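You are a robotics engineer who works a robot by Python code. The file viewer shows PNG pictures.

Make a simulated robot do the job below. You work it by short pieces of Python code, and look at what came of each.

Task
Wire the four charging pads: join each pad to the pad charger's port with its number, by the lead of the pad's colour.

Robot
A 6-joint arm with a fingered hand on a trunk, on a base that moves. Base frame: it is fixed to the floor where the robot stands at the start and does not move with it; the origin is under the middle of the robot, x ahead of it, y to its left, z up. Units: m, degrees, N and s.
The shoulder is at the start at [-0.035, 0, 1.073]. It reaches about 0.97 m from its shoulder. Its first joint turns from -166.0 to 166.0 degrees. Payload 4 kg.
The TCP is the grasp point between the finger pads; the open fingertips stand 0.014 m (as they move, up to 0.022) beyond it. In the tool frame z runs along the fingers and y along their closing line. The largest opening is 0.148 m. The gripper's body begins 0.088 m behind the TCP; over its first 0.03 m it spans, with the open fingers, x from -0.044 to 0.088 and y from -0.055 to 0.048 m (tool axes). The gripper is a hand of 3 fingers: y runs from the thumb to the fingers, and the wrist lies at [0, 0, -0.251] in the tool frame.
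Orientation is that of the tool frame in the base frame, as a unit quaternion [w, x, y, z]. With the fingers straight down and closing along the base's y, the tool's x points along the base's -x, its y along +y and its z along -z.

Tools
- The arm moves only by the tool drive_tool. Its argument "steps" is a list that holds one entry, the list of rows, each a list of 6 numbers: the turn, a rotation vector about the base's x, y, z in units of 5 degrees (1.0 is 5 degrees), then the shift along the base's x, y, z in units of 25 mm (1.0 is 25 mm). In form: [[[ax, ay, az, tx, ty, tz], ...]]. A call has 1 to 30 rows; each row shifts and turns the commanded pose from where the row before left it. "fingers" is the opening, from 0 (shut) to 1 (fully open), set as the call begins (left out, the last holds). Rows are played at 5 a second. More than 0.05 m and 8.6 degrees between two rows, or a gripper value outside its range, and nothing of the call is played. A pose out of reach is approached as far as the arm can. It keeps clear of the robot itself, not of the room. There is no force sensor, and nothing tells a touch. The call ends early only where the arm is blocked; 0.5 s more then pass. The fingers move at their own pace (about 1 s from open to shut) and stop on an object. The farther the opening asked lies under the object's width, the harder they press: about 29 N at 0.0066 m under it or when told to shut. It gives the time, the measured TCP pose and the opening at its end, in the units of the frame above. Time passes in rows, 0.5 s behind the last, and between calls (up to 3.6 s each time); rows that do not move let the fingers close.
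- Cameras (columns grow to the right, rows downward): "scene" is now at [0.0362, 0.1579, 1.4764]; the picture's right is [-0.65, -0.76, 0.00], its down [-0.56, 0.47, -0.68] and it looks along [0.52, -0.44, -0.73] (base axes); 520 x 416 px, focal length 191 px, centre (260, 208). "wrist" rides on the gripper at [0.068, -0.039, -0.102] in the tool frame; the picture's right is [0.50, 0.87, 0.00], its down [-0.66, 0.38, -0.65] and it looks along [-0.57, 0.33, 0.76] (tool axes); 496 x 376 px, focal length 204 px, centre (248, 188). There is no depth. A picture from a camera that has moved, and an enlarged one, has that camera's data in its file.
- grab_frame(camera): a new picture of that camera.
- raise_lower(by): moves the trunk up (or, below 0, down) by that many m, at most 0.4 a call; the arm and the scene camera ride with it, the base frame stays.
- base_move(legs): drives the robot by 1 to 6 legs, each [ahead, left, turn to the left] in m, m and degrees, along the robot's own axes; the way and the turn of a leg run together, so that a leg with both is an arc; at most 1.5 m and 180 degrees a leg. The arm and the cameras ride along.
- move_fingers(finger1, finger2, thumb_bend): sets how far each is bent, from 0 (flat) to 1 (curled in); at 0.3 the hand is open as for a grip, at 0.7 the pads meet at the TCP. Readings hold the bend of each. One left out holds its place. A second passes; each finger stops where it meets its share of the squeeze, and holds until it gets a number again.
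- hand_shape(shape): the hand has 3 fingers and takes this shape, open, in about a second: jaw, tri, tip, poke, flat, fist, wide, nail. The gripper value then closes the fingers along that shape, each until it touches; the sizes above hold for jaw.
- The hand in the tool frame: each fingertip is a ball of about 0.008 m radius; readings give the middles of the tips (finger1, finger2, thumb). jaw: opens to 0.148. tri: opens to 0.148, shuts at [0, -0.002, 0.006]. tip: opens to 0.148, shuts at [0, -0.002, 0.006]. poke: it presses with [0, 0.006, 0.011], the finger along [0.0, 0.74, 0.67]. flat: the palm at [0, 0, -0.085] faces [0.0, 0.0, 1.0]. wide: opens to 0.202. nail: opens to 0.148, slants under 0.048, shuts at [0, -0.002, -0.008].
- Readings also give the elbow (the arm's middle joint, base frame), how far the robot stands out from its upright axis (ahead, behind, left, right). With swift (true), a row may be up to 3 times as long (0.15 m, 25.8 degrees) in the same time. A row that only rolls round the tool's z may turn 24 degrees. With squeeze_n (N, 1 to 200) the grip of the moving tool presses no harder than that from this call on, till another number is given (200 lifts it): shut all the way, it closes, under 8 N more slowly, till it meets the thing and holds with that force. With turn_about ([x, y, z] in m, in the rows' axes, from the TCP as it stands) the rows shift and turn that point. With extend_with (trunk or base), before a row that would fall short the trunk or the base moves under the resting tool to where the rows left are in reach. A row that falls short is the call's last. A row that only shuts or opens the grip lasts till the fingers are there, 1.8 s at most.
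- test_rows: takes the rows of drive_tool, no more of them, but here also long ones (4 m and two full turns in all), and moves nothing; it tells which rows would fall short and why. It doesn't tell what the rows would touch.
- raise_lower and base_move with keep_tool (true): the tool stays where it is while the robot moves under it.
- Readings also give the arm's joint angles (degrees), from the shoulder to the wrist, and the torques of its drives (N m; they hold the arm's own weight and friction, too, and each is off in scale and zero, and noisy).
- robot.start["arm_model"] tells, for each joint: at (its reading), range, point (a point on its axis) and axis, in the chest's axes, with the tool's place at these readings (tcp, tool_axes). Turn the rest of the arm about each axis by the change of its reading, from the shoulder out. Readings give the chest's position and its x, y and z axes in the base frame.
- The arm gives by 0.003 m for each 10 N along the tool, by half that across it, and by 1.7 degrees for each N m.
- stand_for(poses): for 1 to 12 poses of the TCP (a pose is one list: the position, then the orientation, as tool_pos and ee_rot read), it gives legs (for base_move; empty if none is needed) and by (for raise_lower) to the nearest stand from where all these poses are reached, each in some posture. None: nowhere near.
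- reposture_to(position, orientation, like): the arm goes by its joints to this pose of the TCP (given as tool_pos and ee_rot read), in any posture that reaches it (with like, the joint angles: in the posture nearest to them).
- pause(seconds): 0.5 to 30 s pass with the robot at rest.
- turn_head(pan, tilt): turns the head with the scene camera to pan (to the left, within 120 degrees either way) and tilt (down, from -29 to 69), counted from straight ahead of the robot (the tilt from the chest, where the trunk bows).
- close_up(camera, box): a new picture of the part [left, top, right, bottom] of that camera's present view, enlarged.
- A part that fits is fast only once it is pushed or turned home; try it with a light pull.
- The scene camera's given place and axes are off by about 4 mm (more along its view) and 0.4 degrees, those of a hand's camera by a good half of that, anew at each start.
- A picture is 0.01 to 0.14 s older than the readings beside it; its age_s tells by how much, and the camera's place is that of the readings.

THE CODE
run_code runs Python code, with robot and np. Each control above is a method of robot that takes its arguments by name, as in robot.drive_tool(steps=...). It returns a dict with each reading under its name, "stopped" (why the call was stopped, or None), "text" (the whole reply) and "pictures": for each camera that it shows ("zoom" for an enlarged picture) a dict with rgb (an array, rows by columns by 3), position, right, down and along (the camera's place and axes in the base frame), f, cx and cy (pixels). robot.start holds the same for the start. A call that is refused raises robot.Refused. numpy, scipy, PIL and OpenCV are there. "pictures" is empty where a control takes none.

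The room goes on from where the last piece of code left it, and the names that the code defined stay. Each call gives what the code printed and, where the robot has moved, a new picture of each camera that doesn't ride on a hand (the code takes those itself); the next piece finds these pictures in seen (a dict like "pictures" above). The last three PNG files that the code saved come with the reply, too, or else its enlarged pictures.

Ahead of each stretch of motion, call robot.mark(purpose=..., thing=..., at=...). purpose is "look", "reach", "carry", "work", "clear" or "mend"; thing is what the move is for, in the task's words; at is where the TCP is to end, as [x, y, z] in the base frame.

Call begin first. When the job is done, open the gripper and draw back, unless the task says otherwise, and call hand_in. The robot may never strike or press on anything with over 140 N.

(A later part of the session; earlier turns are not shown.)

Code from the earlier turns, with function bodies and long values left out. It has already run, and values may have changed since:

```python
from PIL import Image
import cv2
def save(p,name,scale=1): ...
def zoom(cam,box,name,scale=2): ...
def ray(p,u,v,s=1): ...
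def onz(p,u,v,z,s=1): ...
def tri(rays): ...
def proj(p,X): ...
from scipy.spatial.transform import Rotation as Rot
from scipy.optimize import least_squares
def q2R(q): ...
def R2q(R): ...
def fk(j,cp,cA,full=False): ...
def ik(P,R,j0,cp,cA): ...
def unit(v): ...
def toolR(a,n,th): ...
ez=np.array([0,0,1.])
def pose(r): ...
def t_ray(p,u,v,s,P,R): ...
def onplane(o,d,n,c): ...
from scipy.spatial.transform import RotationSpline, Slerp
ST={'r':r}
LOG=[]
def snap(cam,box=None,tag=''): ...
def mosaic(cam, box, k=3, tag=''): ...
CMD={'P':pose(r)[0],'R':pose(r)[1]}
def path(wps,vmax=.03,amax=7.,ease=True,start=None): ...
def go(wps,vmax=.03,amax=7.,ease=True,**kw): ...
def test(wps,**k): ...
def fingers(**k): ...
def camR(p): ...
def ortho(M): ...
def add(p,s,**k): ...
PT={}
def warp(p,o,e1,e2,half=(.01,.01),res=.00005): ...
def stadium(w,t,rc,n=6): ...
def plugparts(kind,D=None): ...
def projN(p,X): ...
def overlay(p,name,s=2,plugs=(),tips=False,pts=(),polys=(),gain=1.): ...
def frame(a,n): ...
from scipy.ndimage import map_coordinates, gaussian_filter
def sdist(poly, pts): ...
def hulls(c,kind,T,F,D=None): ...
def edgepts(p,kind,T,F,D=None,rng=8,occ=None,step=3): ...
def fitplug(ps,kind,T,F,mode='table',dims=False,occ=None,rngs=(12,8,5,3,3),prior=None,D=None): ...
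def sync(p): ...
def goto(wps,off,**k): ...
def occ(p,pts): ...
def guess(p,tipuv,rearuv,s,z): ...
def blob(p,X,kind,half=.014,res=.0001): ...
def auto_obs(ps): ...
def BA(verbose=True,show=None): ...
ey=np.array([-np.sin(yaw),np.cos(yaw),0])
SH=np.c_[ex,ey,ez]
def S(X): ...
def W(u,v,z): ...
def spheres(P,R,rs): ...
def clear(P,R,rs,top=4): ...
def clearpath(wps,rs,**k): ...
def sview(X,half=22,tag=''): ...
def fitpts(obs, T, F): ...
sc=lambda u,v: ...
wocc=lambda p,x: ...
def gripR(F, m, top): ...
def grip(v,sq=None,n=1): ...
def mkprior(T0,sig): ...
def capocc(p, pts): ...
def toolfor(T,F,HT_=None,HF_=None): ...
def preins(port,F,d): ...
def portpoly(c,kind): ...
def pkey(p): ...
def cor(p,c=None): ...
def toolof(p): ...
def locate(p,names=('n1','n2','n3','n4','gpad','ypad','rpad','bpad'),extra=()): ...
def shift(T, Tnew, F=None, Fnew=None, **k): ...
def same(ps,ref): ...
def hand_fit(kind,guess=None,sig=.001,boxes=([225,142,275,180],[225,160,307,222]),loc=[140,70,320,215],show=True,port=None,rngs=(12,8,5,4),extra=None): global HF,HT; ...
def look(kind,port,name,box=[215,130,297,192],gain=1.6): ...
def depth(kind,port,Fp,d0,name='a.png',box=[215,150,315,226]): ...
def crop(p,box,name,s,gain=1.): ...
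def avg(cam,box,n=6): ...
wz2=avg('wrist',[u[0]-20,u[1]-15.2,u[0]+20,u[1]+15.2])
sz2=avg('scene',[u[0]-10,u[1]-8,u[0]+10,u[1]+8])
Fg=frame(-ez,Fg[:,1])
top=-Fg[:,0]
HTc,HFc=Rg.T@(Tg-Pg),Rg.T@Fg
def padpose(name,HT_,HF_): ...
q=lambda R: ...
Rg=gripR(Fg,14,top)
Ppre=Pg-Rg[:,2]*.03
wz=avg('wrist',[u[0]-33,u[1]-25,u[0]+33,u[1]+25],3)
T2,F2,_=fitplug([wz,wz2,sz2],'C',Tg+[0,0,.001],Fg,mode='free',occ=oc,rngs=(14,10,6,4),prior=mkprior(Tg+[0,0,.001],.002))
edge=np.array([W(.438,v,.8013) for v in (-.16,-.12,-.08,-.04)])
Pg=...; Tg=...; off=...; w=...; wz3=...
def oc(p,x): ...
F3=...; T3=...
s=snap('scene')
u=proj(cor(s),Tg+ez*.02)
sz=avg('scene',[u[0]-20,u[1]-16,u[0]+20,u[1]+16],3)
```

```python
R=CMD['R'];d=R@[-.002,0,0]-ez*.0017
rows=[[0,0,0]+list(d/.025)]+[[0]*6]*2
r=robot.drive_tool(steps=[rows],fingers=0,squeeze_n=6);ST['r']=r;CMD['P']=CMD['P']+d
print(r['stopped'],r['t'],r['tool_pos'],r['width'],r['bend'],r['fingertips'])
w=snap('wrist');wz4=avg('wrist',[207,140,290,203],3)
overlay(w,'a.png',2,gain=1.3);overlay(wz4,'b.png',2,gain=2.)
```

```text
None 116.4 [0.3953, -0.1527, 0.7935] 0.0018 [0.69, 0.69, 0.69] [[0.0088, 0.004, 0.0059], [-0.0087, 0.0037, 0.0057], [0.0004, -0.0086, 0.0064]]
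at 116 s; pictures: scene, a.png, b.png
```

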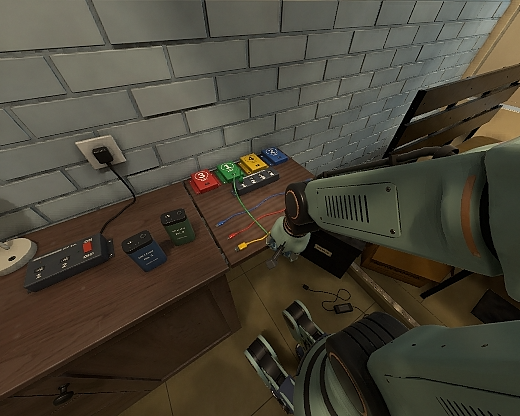

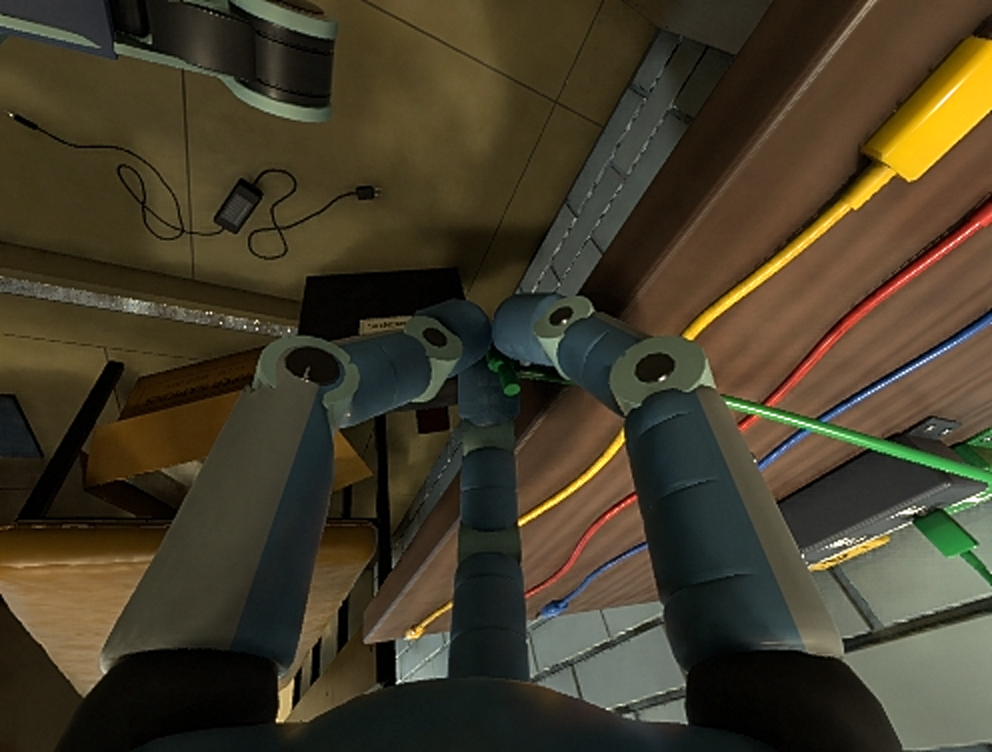

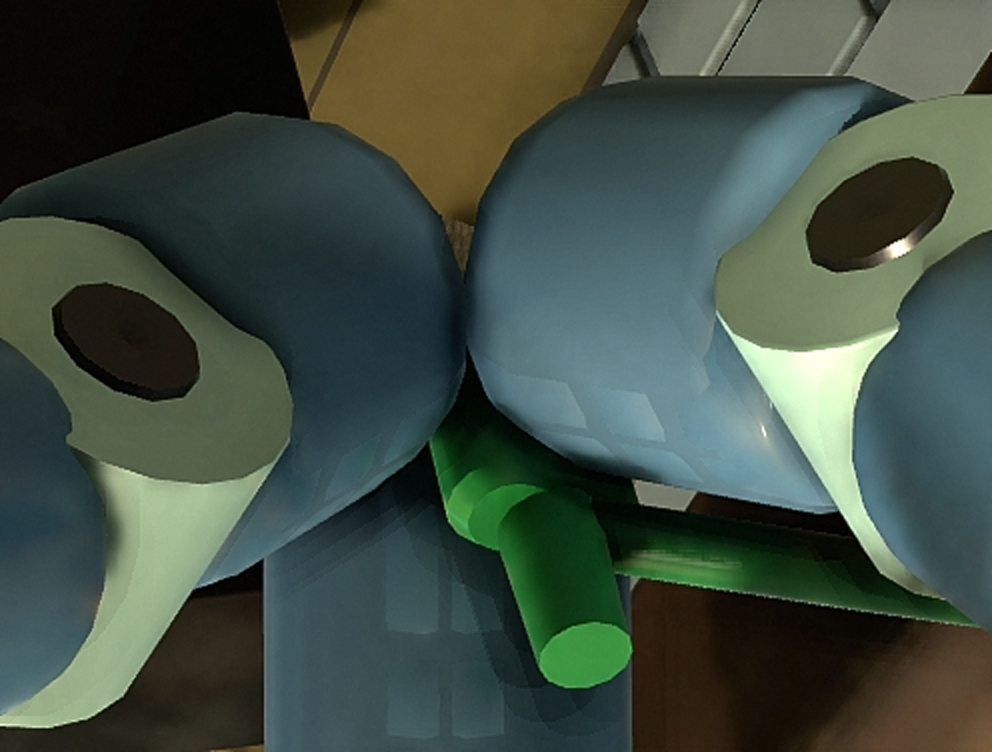

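```python
HT,HF=np.array([0,-.002,.0235]),HFc.copy()
Pp,Rp,FP=padpose('gpad',HT,HF);print((SH.T@Rp).round(2),(SH.T@FP).round(2))
R0=CMD['R'];sl=Slerp([0,1],Rot.from_matrix([R0,Rp]));Ri=lambda t:sl(t).as_matrix()
off=sync(wz4);print(off[0]*1000)
wps=[(CMD['P']-off[0]-R0[:,2]*.03,R0),(W(.47,-.085,.90),Ri(.15)),(W(.60,-.06,.975),Ri(.55)),(W(.725,-.085,.94),Ri(.92)),(Pp+ez*.05+ey*.005,Rp),(Pp+ez*.016,Rp)]
print(clearpath(wps,[.009]*3));test(wps)
robot.mark(purpose='carry',thing='green lead, small plug to the green pad',at=[float(x) for x in Pp])
r=goto(wps,(off[0],np.eye(3)),vmax=.028,amax=7)
w=snap('wrist');wz5=avg('wrist',[207,125,290,188],3);overlay(w,'a.png',2,gain=1.1);overlay(wz5,'b.png',2,gain=1.3,polys=[portpoly(PT['gpad'],'C')])
s=snap('scene');u=proj(cor(s),PT['gpad']+ez*.02);sz=avg('scene',[u[0]-40,u[1]-32,u[0]+40,u[1]+32],3);overlay(sz,'c.png',2,gain=1.3)
```

```text
[[-1.    0.    0.  ]
 [ 0.    0.97  0.24]
 [ 0.    0.24 -0.97]] [[-0.  1.  0.]
 [ 1. -0.  0.]
 [ 0.  0. -1.]]
[ 0.7814 -2.7628  0.0893]
[(np.float64(6.0), 'dj0', 'shelf', 0), (np.float64(17.3), 'cap0', 'shelf', 1), (np.float64(25.4), 'tip2', 'gpad', 19)]
19 every row is in reach
fingertips at the last pose, as now bent (base frame): [[0.724, -0.221, 0.859], [0.742, -0.223, 0.859], [0.731, -0.234, 0.856]]
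0 [ 0.396 -0.154  0.793] [ 19. -27.   0. 146.  11.  33. -13.] 0.0
4 [ 0.435 -0.148  0.884] [ 19. -29.   0. 131.  11.  51. -21.] 0.0
8 [ 0.533 -0.141  0.958] [ 18. -15.   0. 105.  15.  66. -46.] 0.0
12 [ 0.638 -0.148  0.968] [ 17.   5.   0.  79.  18.  79. -72.] 0.0
16 [ 0.724 -0.203  0.923] [ 20.  29.   0.  47.  19.  93. -97.] 0.0
19 [ 0.732 -0.229  0.863] [  21.   33.    0.   49.   19.   88. -105.] 0.0
rows 19 t 120.7 pos [ 0.7343 -0.2309  0.8644] err mm [1.2 0.5 0.8] deg [-0.43 -0.09  0.13] j [21.3, 33.5, 0.0, 48.2, 18.4, 88.4, -104.3] tq [2.39, -22.55, 0.12, -7.26, 0.15, -0.11, 0.0] bend [0.69, 0.69, 0.69] tips [[0.0075, 0.0031, 0.0065], [-0.0092, 0.0027, 0.0067], [0.0005, -0.0072, 0.0051]]
at 121 s; pictures: scene, a.png, b.png, c.png
```

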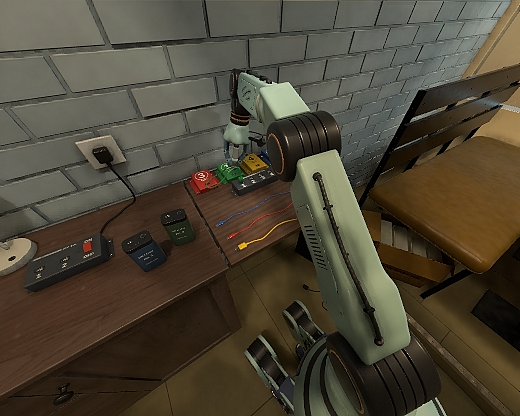

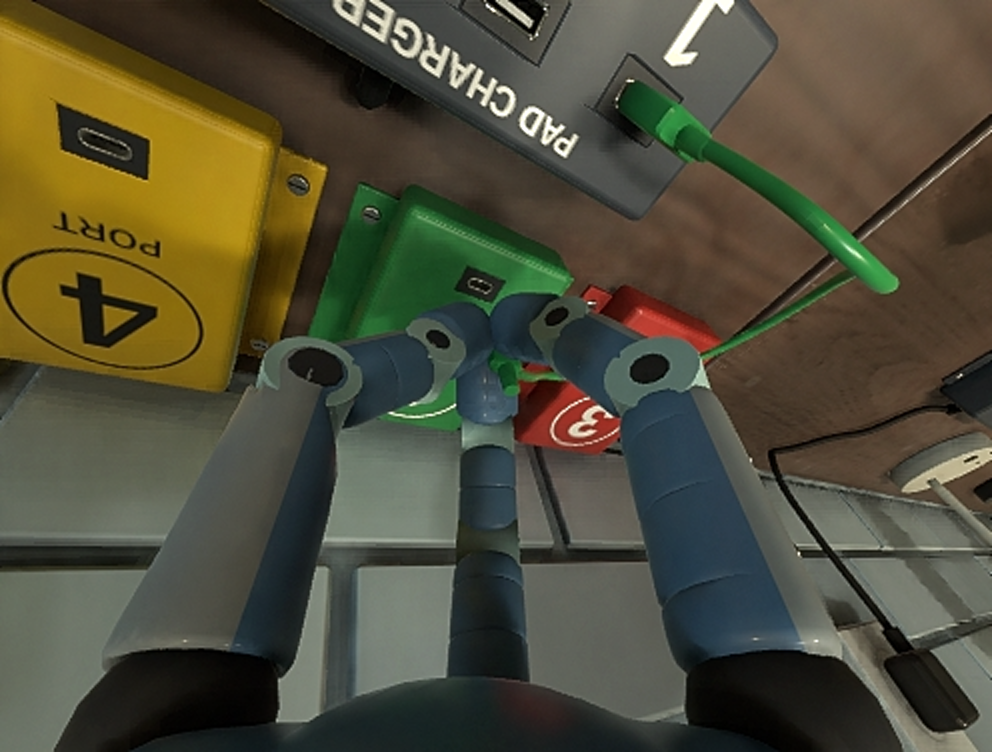

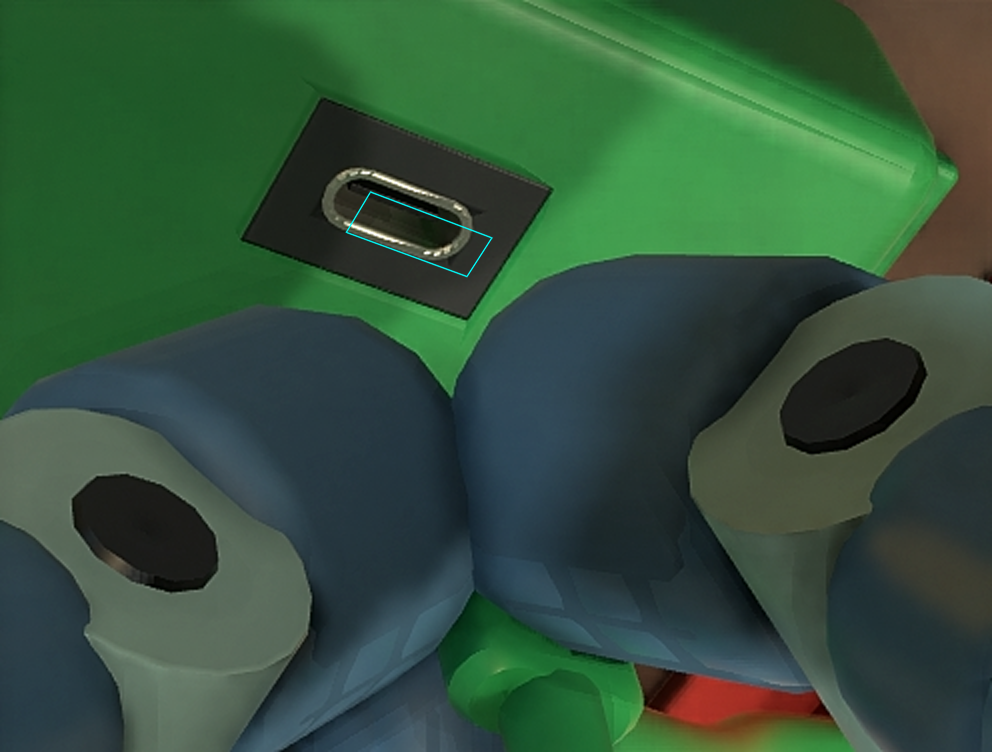

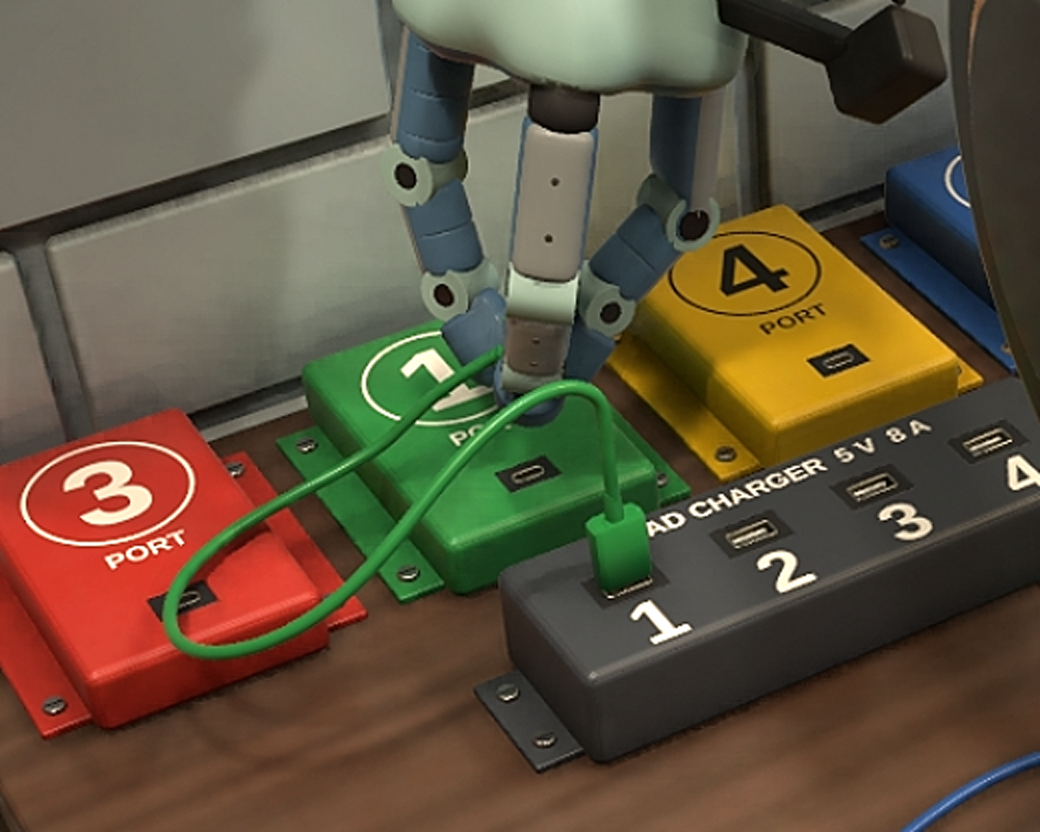

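```python
wz6=avg('wrist',[225,165,275,203],5)
u=proj(cor(s),PT['gpad']+ez*.015);sz6=avg('scene',[u[0]-11,u[1]-8.8,u[0]+11,u[1]+8.8],8)
overlay(wz6,'a.png',2,gain=2.2);overlay(sz6,'b.png',2,gain=2.)
print(ST['r']['text'])
```

```text
t: 120.7
tool_pos: [0.7343, -0.2309, 0.8644]
ee_rot: [0.009, 0.065, 0.991, 0.118]
width: 0.0009
shape: jaw
bend: [0.69, 0.69, 0.69]
fingertips: [[0.0075, 0.0031, 0.0065], [-0.0092, 0.0027, 0.0067], [0.0005, -0.0072, 0.0051]]
joint angles: [21.3, 33.5, 0.0, 48.2, 18.4, 88.4, -104.3]
joint torques: [2.39, -22.55, 0.12, -7.26, 0.15, -0.11, 0.0]
elbow: [0.3998, -0.1667, 1.0994]
joints allow a turn about the tool's z of: [270.0, -60.0]
trunk travel left (down, up): [-0.025, 0.292]
robot x, y, heading: [0.1291, -0.0757, -0.1]
stands out: [0.655, 0.311, 0.359, 0.267]
chest position: [0.0855, -0.0787, 0.8777]
chest axes: [[0.9702, 0.0, -0.2422], [0.0, 1.0, 0.0], [0.2422, 0.0, 0.9702]]
head pan, tilt: [-40.4, 47.0]
at 121 s; pictures: a.png, b.png
```

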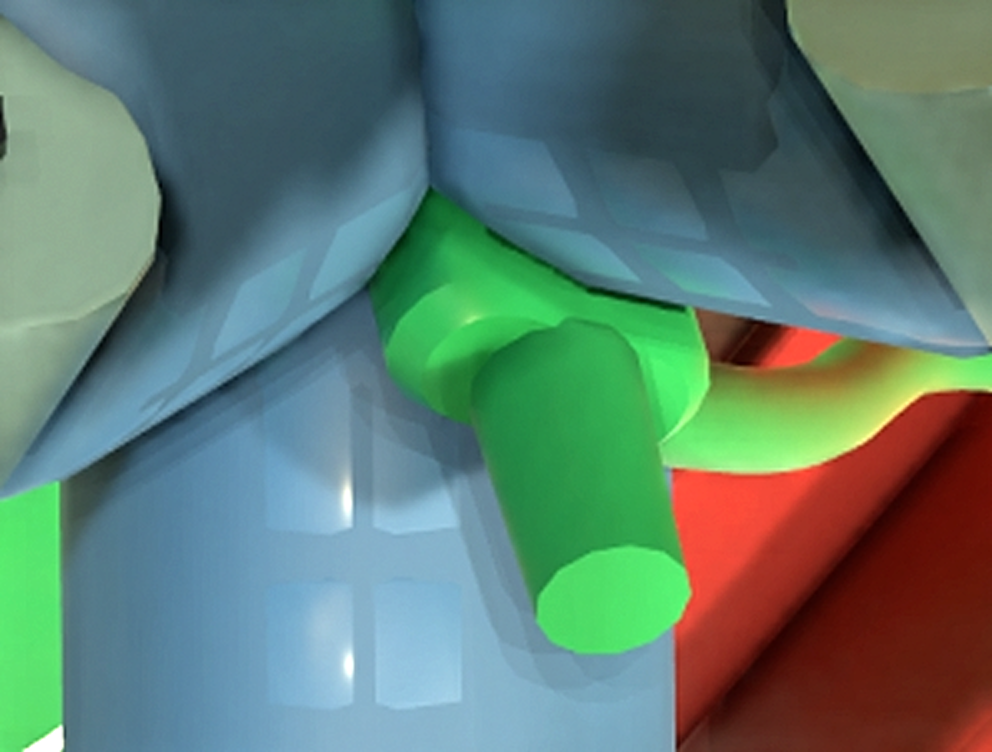

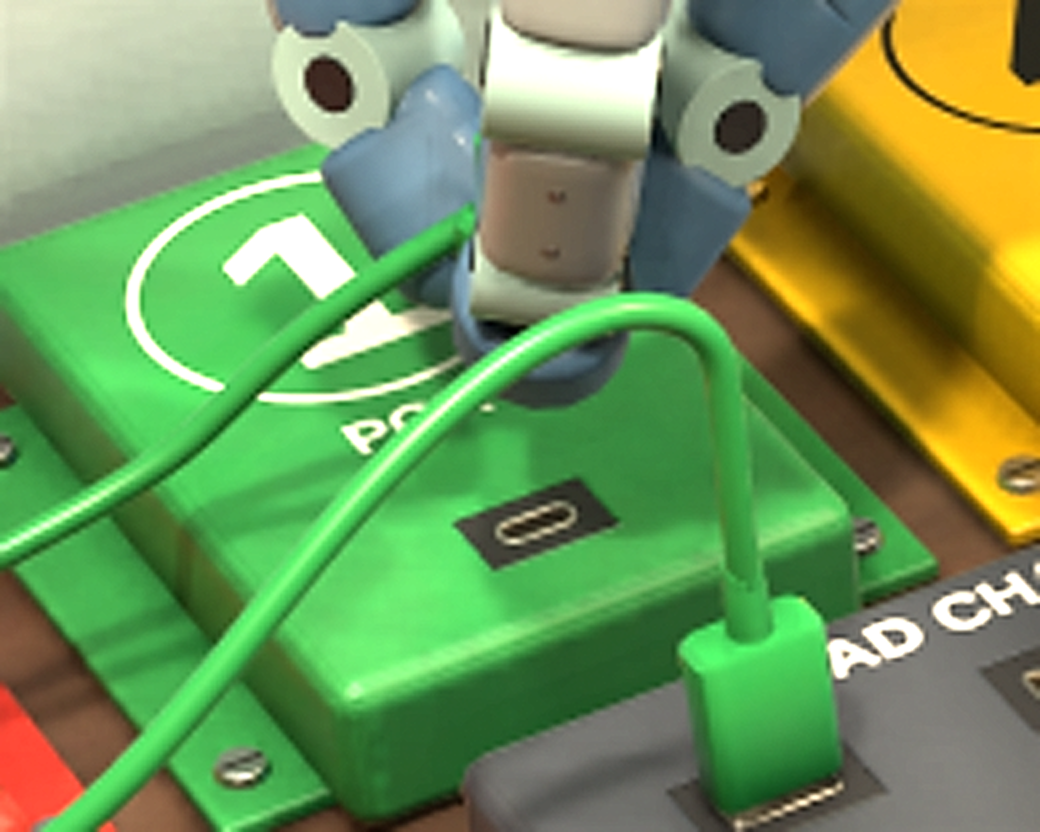

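```python
cands=[]
for i,p in enumerate(LOG):
    if p['cam']!='wrist' or p['f']<900: continue
    for nm in ('gCt','bCt','rCt'):
        X=PT[nm]-ey*.018;c=cor(p);qv=X-c['position']
        if qv@c['along']<.03: continue
        u=proj(c,X);H_,W_=p['rgb'].shape[:2]
        if 40<u[0]<W_-40 and 40<u[1]<H_-40: cands.append((i,nm,round(p['t'],1),round(p['f']/np.linalg.norm(qv)/1000,1),u.round(0).tolist(),unit(SH.T@qv).round(2).tolist(),p['tag']))
for c in cands: print(c)
```

```text
(1, 'gCt', 1.3, np.float64(1.9), [755.0, 679.0], [0.63, -0.05, -0.77], 'w0')
(1, 'bCt', 1.3, np.float64(1.9), [778.0, 617.0], [0.59, -0.06, -0.81], 'w0')
(1, 'rCt', 1.3, np.float64(2.1), [832.0, 498.0], [0.49, -0.06, -0.87], 'w0')
(11, 'gCt', 4.4, np.float64(4.7), [890.0, 518.0], [0.41, -0.14, -0.9], 'w1b')
(11, 'bCt', 4.4, np.float64(4.9), [725.0, 455.0], [0.31, -0.16, -0.94], 'w1b')
(11, 'rCt', 4.4, np.float64(5.1), [415.0, 317.0], [0.12, -0.17, -0.98], 'w1b')
(17, 'gCt', 7.3, np.float64(6.6), [264.0, 184.0], [-0.42, 0.43, -0.8], 'w2a')
(62, 'gCt', 23.7, np.float64(8.2), [392.0, 308.0], [-0.45, 0.34, -0.83], 'w13')
(67, 'gCt', 26.0, np.float64(8.9), [301.0, 325.0], [-0.5, 0.37, -0.78], 'w15')
at 121 s; pictures: none, as the robot has not moved
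```

```python
crop(LOG[62],[240,160,560,460],'a.png',3,1.5);crop(LOG[67],[150,180,470,480],'b.png',3,1.5);crop(wz3,[170,80,350,350],'c.png',4,2.6)
```

```text
at 121 s; pictures: a.png, b.png, c.png
```

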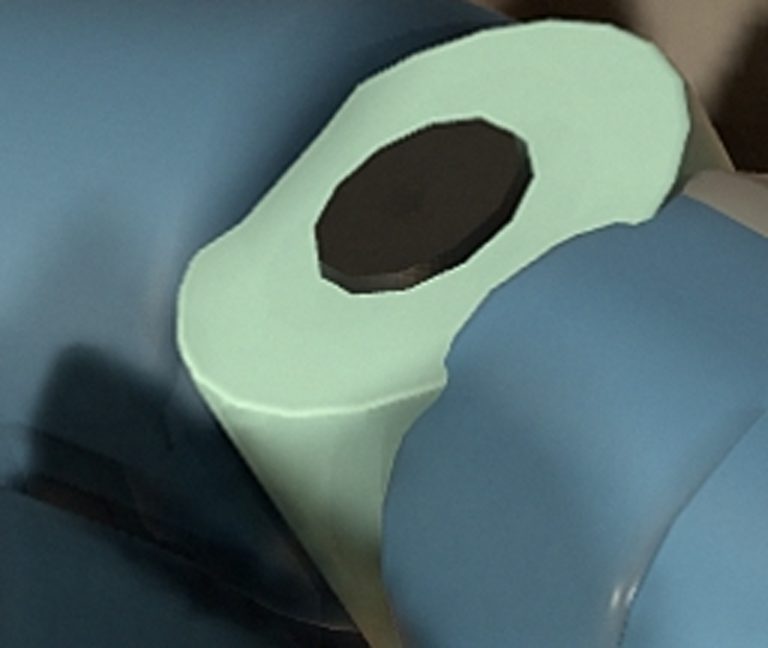

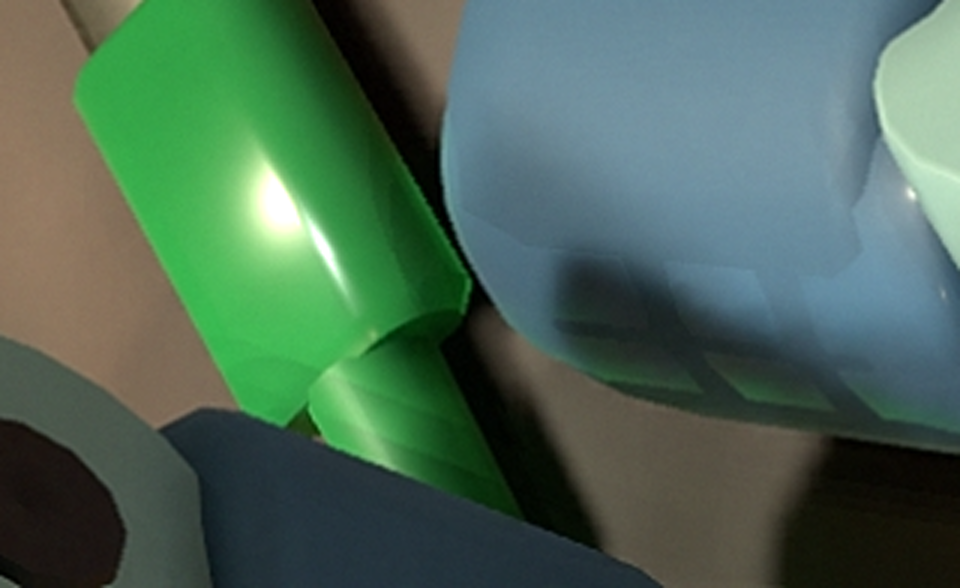

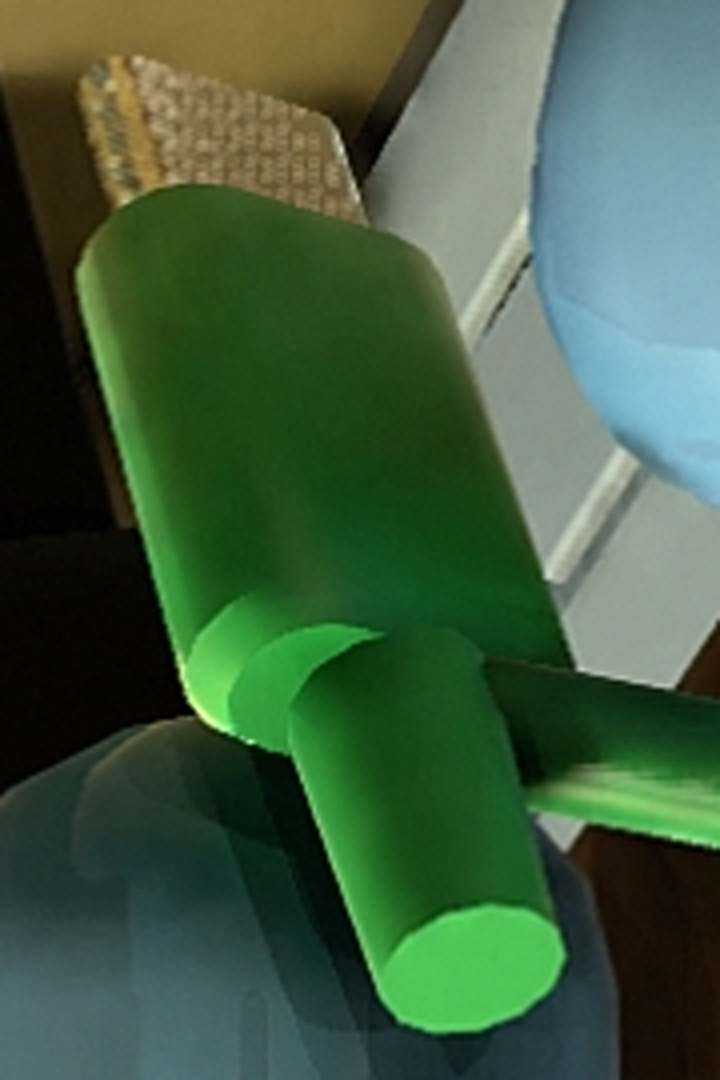

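```python
SHP=dict(mw=8.15,mt=2.4,L0=7.3,bw=11.,bt=6.,brc=2.6,L1=23.1,w2=9.,t2=5.2,rc2=2.3,L2=24.3,r1=2.7,r2=2.2,L3=33.5,ph=0.)
def rings(s):
    st=lambda w,t,rc,L:(lambda x:np.c_[x,np.full(len(x),-L*1e-3)])(stadium(w*1e-3,t*1e-3,min(rc,t/2-.01)*1e-3))
    an=np.radians(np.arange(12)*30+s['ph']);pg=lambda r_,L:np.c_[r_*np.cos(an),r_*np.sin(an),np.full(12,-L)]*1e-3
    return dict(m0=st(s['mw'],s['mt'],9,0),m1=st(s['mw'],s['mt'],9,s['L0']),b0=st(s['bw'],s['bt'],s['brc'],s['L0']),b1=st(s['bw'],s['bt'],s['brc'],s['L1']),b2=st(s['w2'],s['t2'],s['rc2'],s['L2']),r1=pg(s['r1'],s['L2']),r2=pg(s['r2'],s['L3']))
PARTS=dict(metal=('m0','m1'),body=('b0','b1','b2'),relief=('r1','r2'),top=('r2',),rear2=('b2',),rear1=('b1',))
def outl(c,T,F,s):
    U={k:projN(c,T+v@F.T) for k,v in rings(s).items()};o={}
    for k,ns in PARTS.items():
        uv=np.concatenate([U[n] for n in ns]);o[k]=uv[cv2.convexHull(uv.astype(np.float32),returnPoints=False)[:,0]]
    return o
def edges2(p,T,F,s,rng,hide,step=2.5,thr=2.):
    H=outl(cor(p),T,F,s);img=gaussian_filter(np.sqrt(p['rgb'].astype(float)*255),(.8,.8,0));res={}
    for k,h in H.items():
        pts=[];ns=[]
        for a,b in zip(h,np.roll(h,-1,0)):
            l=np.linalg.norm(b-a)
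            if l<.8: continue
            n=np.array([b[1]-a[1],a[0]-b[0]])/l;m=max(1,int(l/step))
            for t in (np.arange(m)+.5)/m: pts.append(a+(b-a)*t);ns.append(n)
        pts=np.array(pts);ns=np.array(ns);ok=np.ones(len(pts),bool)
        if k=='metal': ok&=sdist(H['body'],pts)>2
        if k in('body','rear1','rear2'): ok&=sdist(H['relief'],pts)>2.5
        if k=='top': ok&=sdist(H['relief'],pts)<-2
        if k in('rear1','rear2'): ok&=sdist(H['body'],pts)<-2.5
        if k=='rear1': ok&=sdist(H['rear2'],pts)>2;ok&=(pts-H['rear1'].mean(0))@(H['metal'].mean(0)-H['top'].mean(0))>0
        ok&=(pts[:,0]>rng)&(pts[:,1]>rng)&(pts[:,0]<img.shape[1]-rng)&(pts[:,1]<img.shape[0]-rng)
        ok&=~hide(p,pts,k);pts,ns=pts[ok],ns[ok]
        if len(pts)==0: res[k]=np.zeros((0,2));continue
        t=np.arange(-rng-.5,rng+.51,.125);Sx=pts[:,None,:]+t[None,:,None]*ns[:,None,:]
        v=np.stack([map_coordinates(img[...,ch],[Sx[...,1]-.5,Sx[...,0]-.5],order=3,mode='nearest') for ch in range(3)],-1)
        g=np.linalg.norm(v[:,8:]-v[:,:-8],axis=-1);t2=t[4:-4];i=(g*np.exp(-(t2/rng)**2*.7)).argmax(1);good=(g[np.arange(len(i)),i]>thr)&(i>0)&(i<len(t2)-1)
        res[k]=(pts+t2[i][:,None]*ns)[good]
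    return res
def fitC(ps,poses,s,hide,free=(),rngs=(10,7,5,3,3),prior=None,show=None):
    s=dict(s);poses=[(np.array(T),np.array(F)) for T,F in poses];cs=[cor(p) for p in ps];n=len(ps)
    for rng in rngs:
        E=[edges2(p,T,F,s,rng,hide) for p,(T,F) in zip(ps,poses)]
        def un(x):
            s2=dict(s)
            for k,d in zip(free,x[6*n:]): s2[k]+=d*(10 if k=='ph' else 1)
            out=[]
            for i,(T,F) in enumerate(poses):
                Q=Rot.from_rotvec(x[6*i+3:6*i+6]*.05).as_matrix();C=T-F[:,2]*.025;F2=Q@F;out.append((C+x[6*i:6*i+3]*1e-3+F2[:,2]*.025,F2))
            return out,s2
        def f(x):
            po,s2=un(x);o=[x*.3]
            for i,(c,e,(T,F)) in enumerate(zip(cs,E,po)):
                H=outl(c,T,F,s2);o+=[sdist(H[k],e[k]) for k in H if len(e[k])]
                if prior: o.append(prior(i,T,F))
            return np.concatenate(o)
        N=6*n+len(free);sol=least_squares(f,np.zeros(N),loss='cauchy',f_scale=max(.5,rng/5),jac=lambda x:np.array([(f(x+e*4e-3)-f(x-e*4e-3))/8e-3 for e in np.eye(N)]).T,max_nfev=15)
        poses,s=un(sol.x)
    print('med res',np.median(np.abs(sol.fun[N:])).round(2),'n',len(sol.fun),{k:round(s[k],2) for k in free})
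    if show:
        for p,(T,F),e,nm in zip(ps,poses,E,show): drawC(p,T,F,s,nm,e)
    return poses,s
def drawC(p,T,F,s,name,e=None,k=3,gain=2.,polys=(),box=None):
    H=outl(cor(p),T,F,s);im=cv2.resize(np.clip(p['rgb']*gain,0,255).astype(np.uint8),None,fx=k,fy=k,interpolation=cv2.INTER_CUBIC)
    for h in list(H.values()): cv2.polylines(im,[np.round((h*k-.5)*16).astype(np.int32)],True,(255,0,255),1,cv2.LINE_AA,4)
    for X in polys: cv2.polylines(im,[np.round((projN(cor(p),X)*k-.5)*16).astype(np.int32)],True,(0,255,255),1,cv2.LINE_AA,4)
    if e:
        for pts in e.values():
            for u in pts: cv2.circle(im,tuple(np.round((u*k-.5)*16).astype(int).tolist()),20,(255,255,0),-1,cv2.LINE_AA,4)
    a=np.concatenate(list(H.values()));lo=np.maximum(a.min(0)-25,0)*k;hi=(a.max(0)+25)*k
    Image.fromarray(im[int(lo[1]):int(hi[1]),int(lo[0]):int(hi[0])]).save(name)
drawC(wz3,T3,F3,SHP,'a.png');drawC(wz2,W(.4171,-.0994,.7694),F2,SHP,'b.png')
```

```text
at 121 s; pictures: a.png, b.png
```

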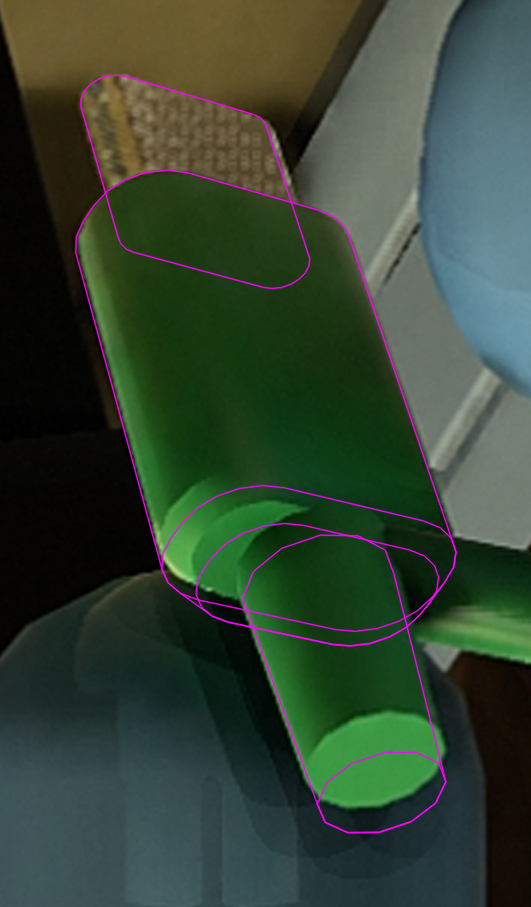

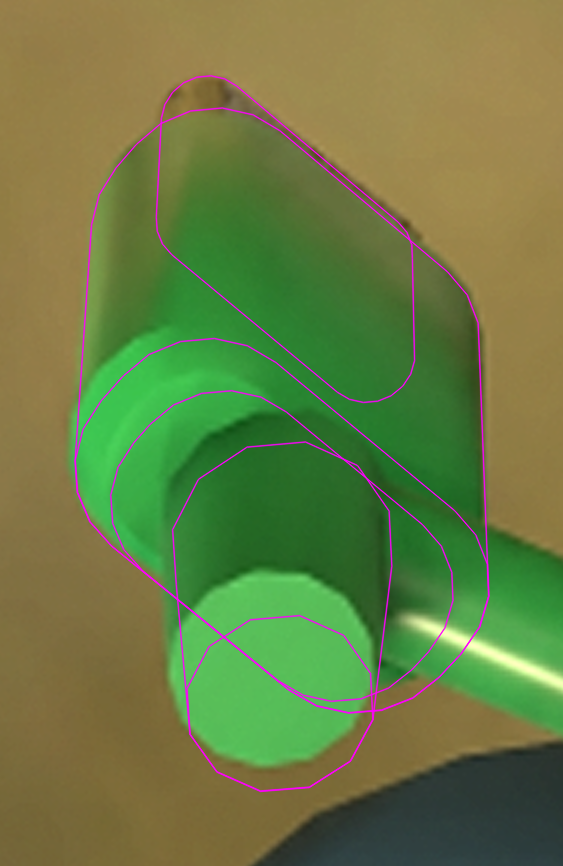

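```python
SHP.update(L1=22.4,L2=23.2,L3=31.6,r1=2.75,r2=2.3)
def hide(p,x,k):
    if p is wz3: m=(x[:,1]>238)&(x[:,1]<292)&(x[:,0]>280)
    elif p is wz2: m=(x[:,1]>205)&(x[:,1]<290)&(x[:,0]>278)
    elif p is wz: m=(x[:,1]>215)&(x[:,0]>282)
    return m
Tz,Fz,_=fitplug([wz],'C',Tg,F2,mode='free',occ=oc,rngs=(14,10,6,4),prior=mkprior(Tg,.004))
po,SHP=fitC([wz3,wz2,wz],[(T3,F3),(W(.4171,-.0994,.7694),F2),(Tz,Fz)],SHP,hide,free=('L0','L1','L2','L3','r1','r2','w2','t2','rc2','bt','brc','mw','mt','ph'),rngs=(10,7,5,4,3,2.5),show=['a.png','b.png','c.png'])
for T,F in po: print(S(T),(SH.T@F).round(3).tolist())
```

```text
fit [ 0.3987 -0.1532  0.7717] a [-0.0347  0.0428 -0.9985] n [-0.2404 -0.9701 -0.0332] med res 0.03 n 304 
med res 0.23 n 927 {'L0': np.float64(7.76), 'L1': np.float64(23.04), 'L2': np.float64(24.1), 'L3': np.float64(33.03), 'r1': np.float64(2.87), 'r2': np.float64(2.38), 'w2': np.float64(9.06), 't2': np.float64(4.62), 'rc2': np.float64(2.15), 'bt': np.float64(6.11), 'brc': np.float64(2.96), 'mw': np.float64(8.19), 'mt': np.float64(2.38), 'ph': np.float64(1.87)}
[ 0.4151 -0.0969  0.7729] [[0.997, -0.082, -0.002], [-0.082, -0.997, 0.002], [-0.002, -0.002, -1.0]]
[ 0.4166 -0.0984  0.7729] [[0.995, -0.102, -0.0], [-0.102, -0.995, 0.003], [-0.0, -0.003, -1.0]]
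[ 0.4159 -0.0991  0.771 ] [[0.997, -0.083, -0.008], [-0.082, -0.997, 0.006], [-0.009, -0.005, -1.0]]
at 121 s; pictures: a.png, b.png, c.png
```

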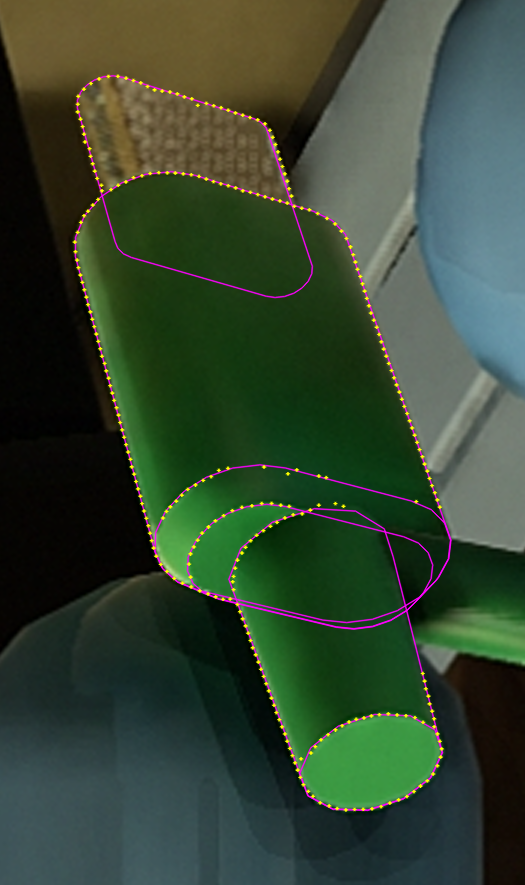

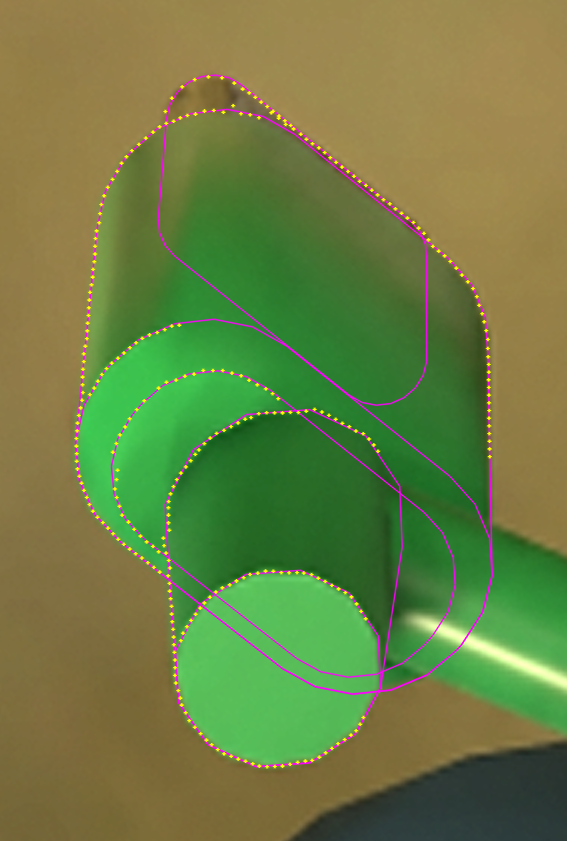

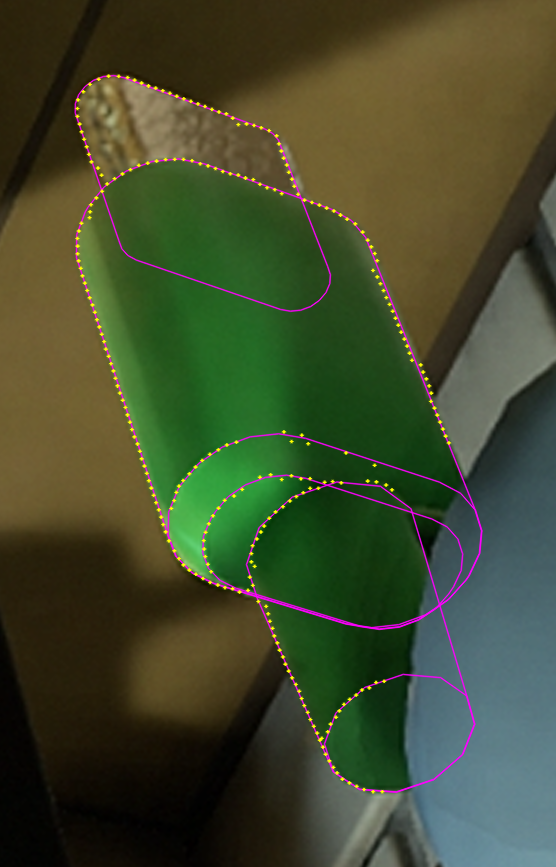

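```python
def native(p,x): return (x-[p['cx'],p['cy']])*204./p['f']*(w['f']/204.)+[w['cx'],w['cy']]
CAPV=native(wz6,np.array([[190,410],[370,285],[430,185],[510,250],[600,290],[690,305],[990,355]])/2);print(CAPV.round(1))
def hideV(p,x,k):
    n=native(p,x);m=n[:,1]<np.interp(n[:,0],CAPV[:,0],CAPV[:,1])+.7
    return m|(k=='metal')
P,R=toolof(wz6)
Xtop=P+R@(np.array([0,-.002,.0235])-HFc[:,2]*.033);o,d=ray(cor(wz6),614,599,2);Xn=o+d*np.linalg.norm(Xtop-o)
F0=R@HFc;T0=Xn+F0[:,2]*.033
(po,),_=fitC([wz6],[(T0,F0)],SHP,hideV,rngs=(16,12,8,5,4,3),show=['a.png'])
T,F=po;print('HT',R.T@(T-P)*1000,'\n',(R.T@F).round(3),'\nworld',(SH.T@F).round(3))
HT,HF=R.T@(T-P),R.T@F
for t in wz6['tips']: print('tip in plug frame',HF.T@(t-HT)*1000)
P,R=toolof(wz4)
(po4,),_=fitC([wz4],[(P+R@HT,R@HF)],SHP,lambda p,x,k:hideV(p,x,k)|((x[:,0]>295)&(x[:,1]>245)&(x[:,1]<292)),rngs=(12,8,5,4,3),show=['b.png'])
print('just after closing HT',R.T@(po4[0]-P)*1000,(R.T@po4[1]).round(3))
for t in wz4['tips']: print('tip in plug frame',po4[1].T@(P+R@t-po4[0])*1000)
```

```text
[[234.5 185.7]
 [243.6 179.4]
 [246.7 174.3]
 [250.7 177.6]
 [255.3 179.7]
 [259.8 180.4]
 [275.  182.9]]
med res 0.28 n 342 {}
HT [-0.8928  0.7013 21.0498] 
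 [[-0.016 -1.    -0.005]
 [ 0.981 -0.015 -0.193]
 [ 0.193 -0.008  0.981]] 
world [[ 0.016  1.     0.004]
 [ 0.999 -0.016  0.042]
 [ 0.042  0.003 -0.999]]
tip in plug frame [ -0.5953  -8.3104 -14.7808]
tip in plug frame [ -0.6747   8.3916 -14.4239]
tip in plug frame [-10.8553  -1.144  -14.1287]
med res 0.25 n 155 {}
just after closing HT [-0.1538  0.3769 20.4987] [[ 0.053 -0.999 -0.005]
 [ 0.98   0.053 -0.19 ]
 [ 0.19   0.005  0.982]]
tip in plug frame [  1.2527  -8.8242 -15.0659]
tip in plug frame [ -0.0091   8.6339 -15.1174]
tip in plug frame [-11.4507  -1.1028 -12.138 ]
at 121 s; pictures: a.png, b.png
```

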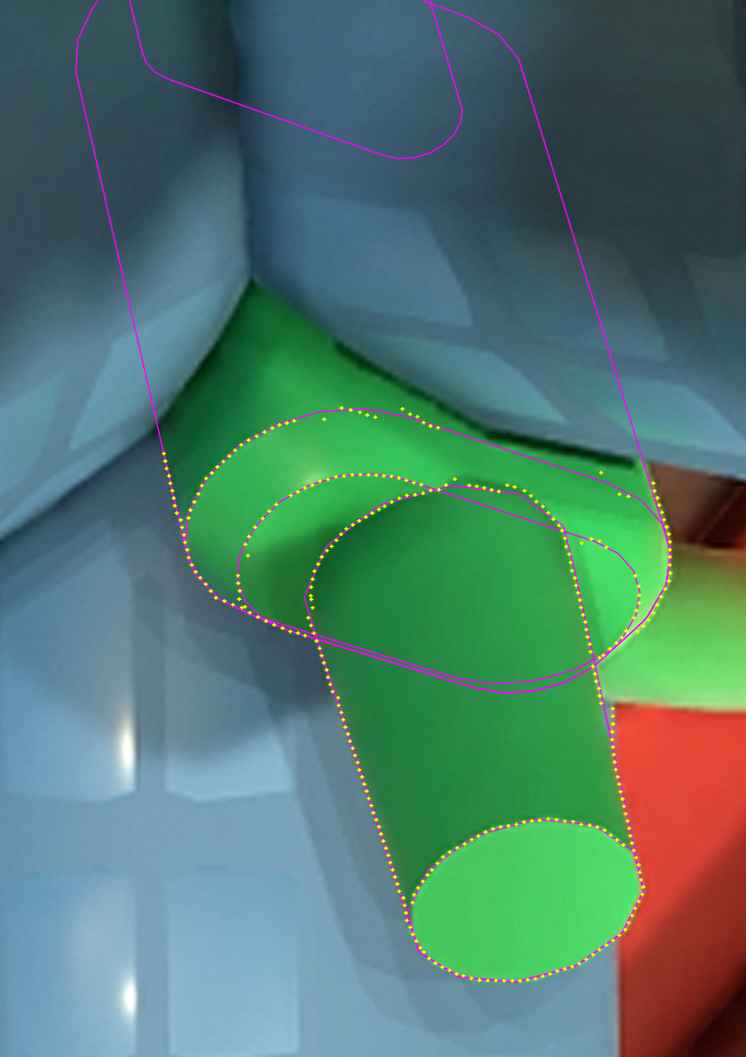

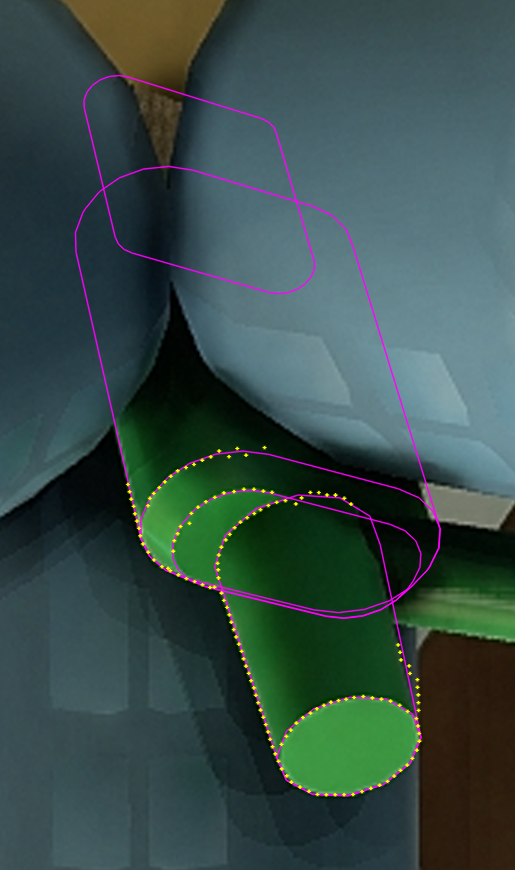

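```python
wl=mosaic('wrist',[15,0,385,165],4,'loc');same([wz5,wz6],wl);locate(wl)
for n in ('gpad','ypad','n1'):
    b=blob(wl,PT[n],'dark' if 'pad' in n else 'white',res=.00007);print(n,b and (S(b[0]-PT[n])*1000,b[1:]))
P,R=toolof(wl);print('tip-port',S(P+R@HT-PT['gpad'])*1000,(SH.T@R@HF).round(3))
overlay(wl,'a.png',.7,gain=1.3,pts=[PT[k] for k in('gpad','ypad','n1','gs1','gs2','ys1','ys2','p2')])
overlay(wz5,'b.png',2,gain=1.5,polys=[portpoly(PT['gpad'],'C')])
```

```text
located by ['ypad'] shift mm [0.69 0.42 0.22] [ 0.   -0.01  0.  ] res [0. 0.]
gpad (array([-0.0979, -1.8224,  0.    ]), (17.64, 11.76))
ypad (array([ 0.0016, -0.0013,  0.    ]), (16.8, 11.059999999999999))
n1 None
tip-port [ 1.3838  0.5787 18.3658] [[ 0.016  1.     0.004]
 [ 0.999 -0.016  0.042]
 [ 0.043  0.004 -0.999]]
at 121 s; pictures: a.png, b.png
```

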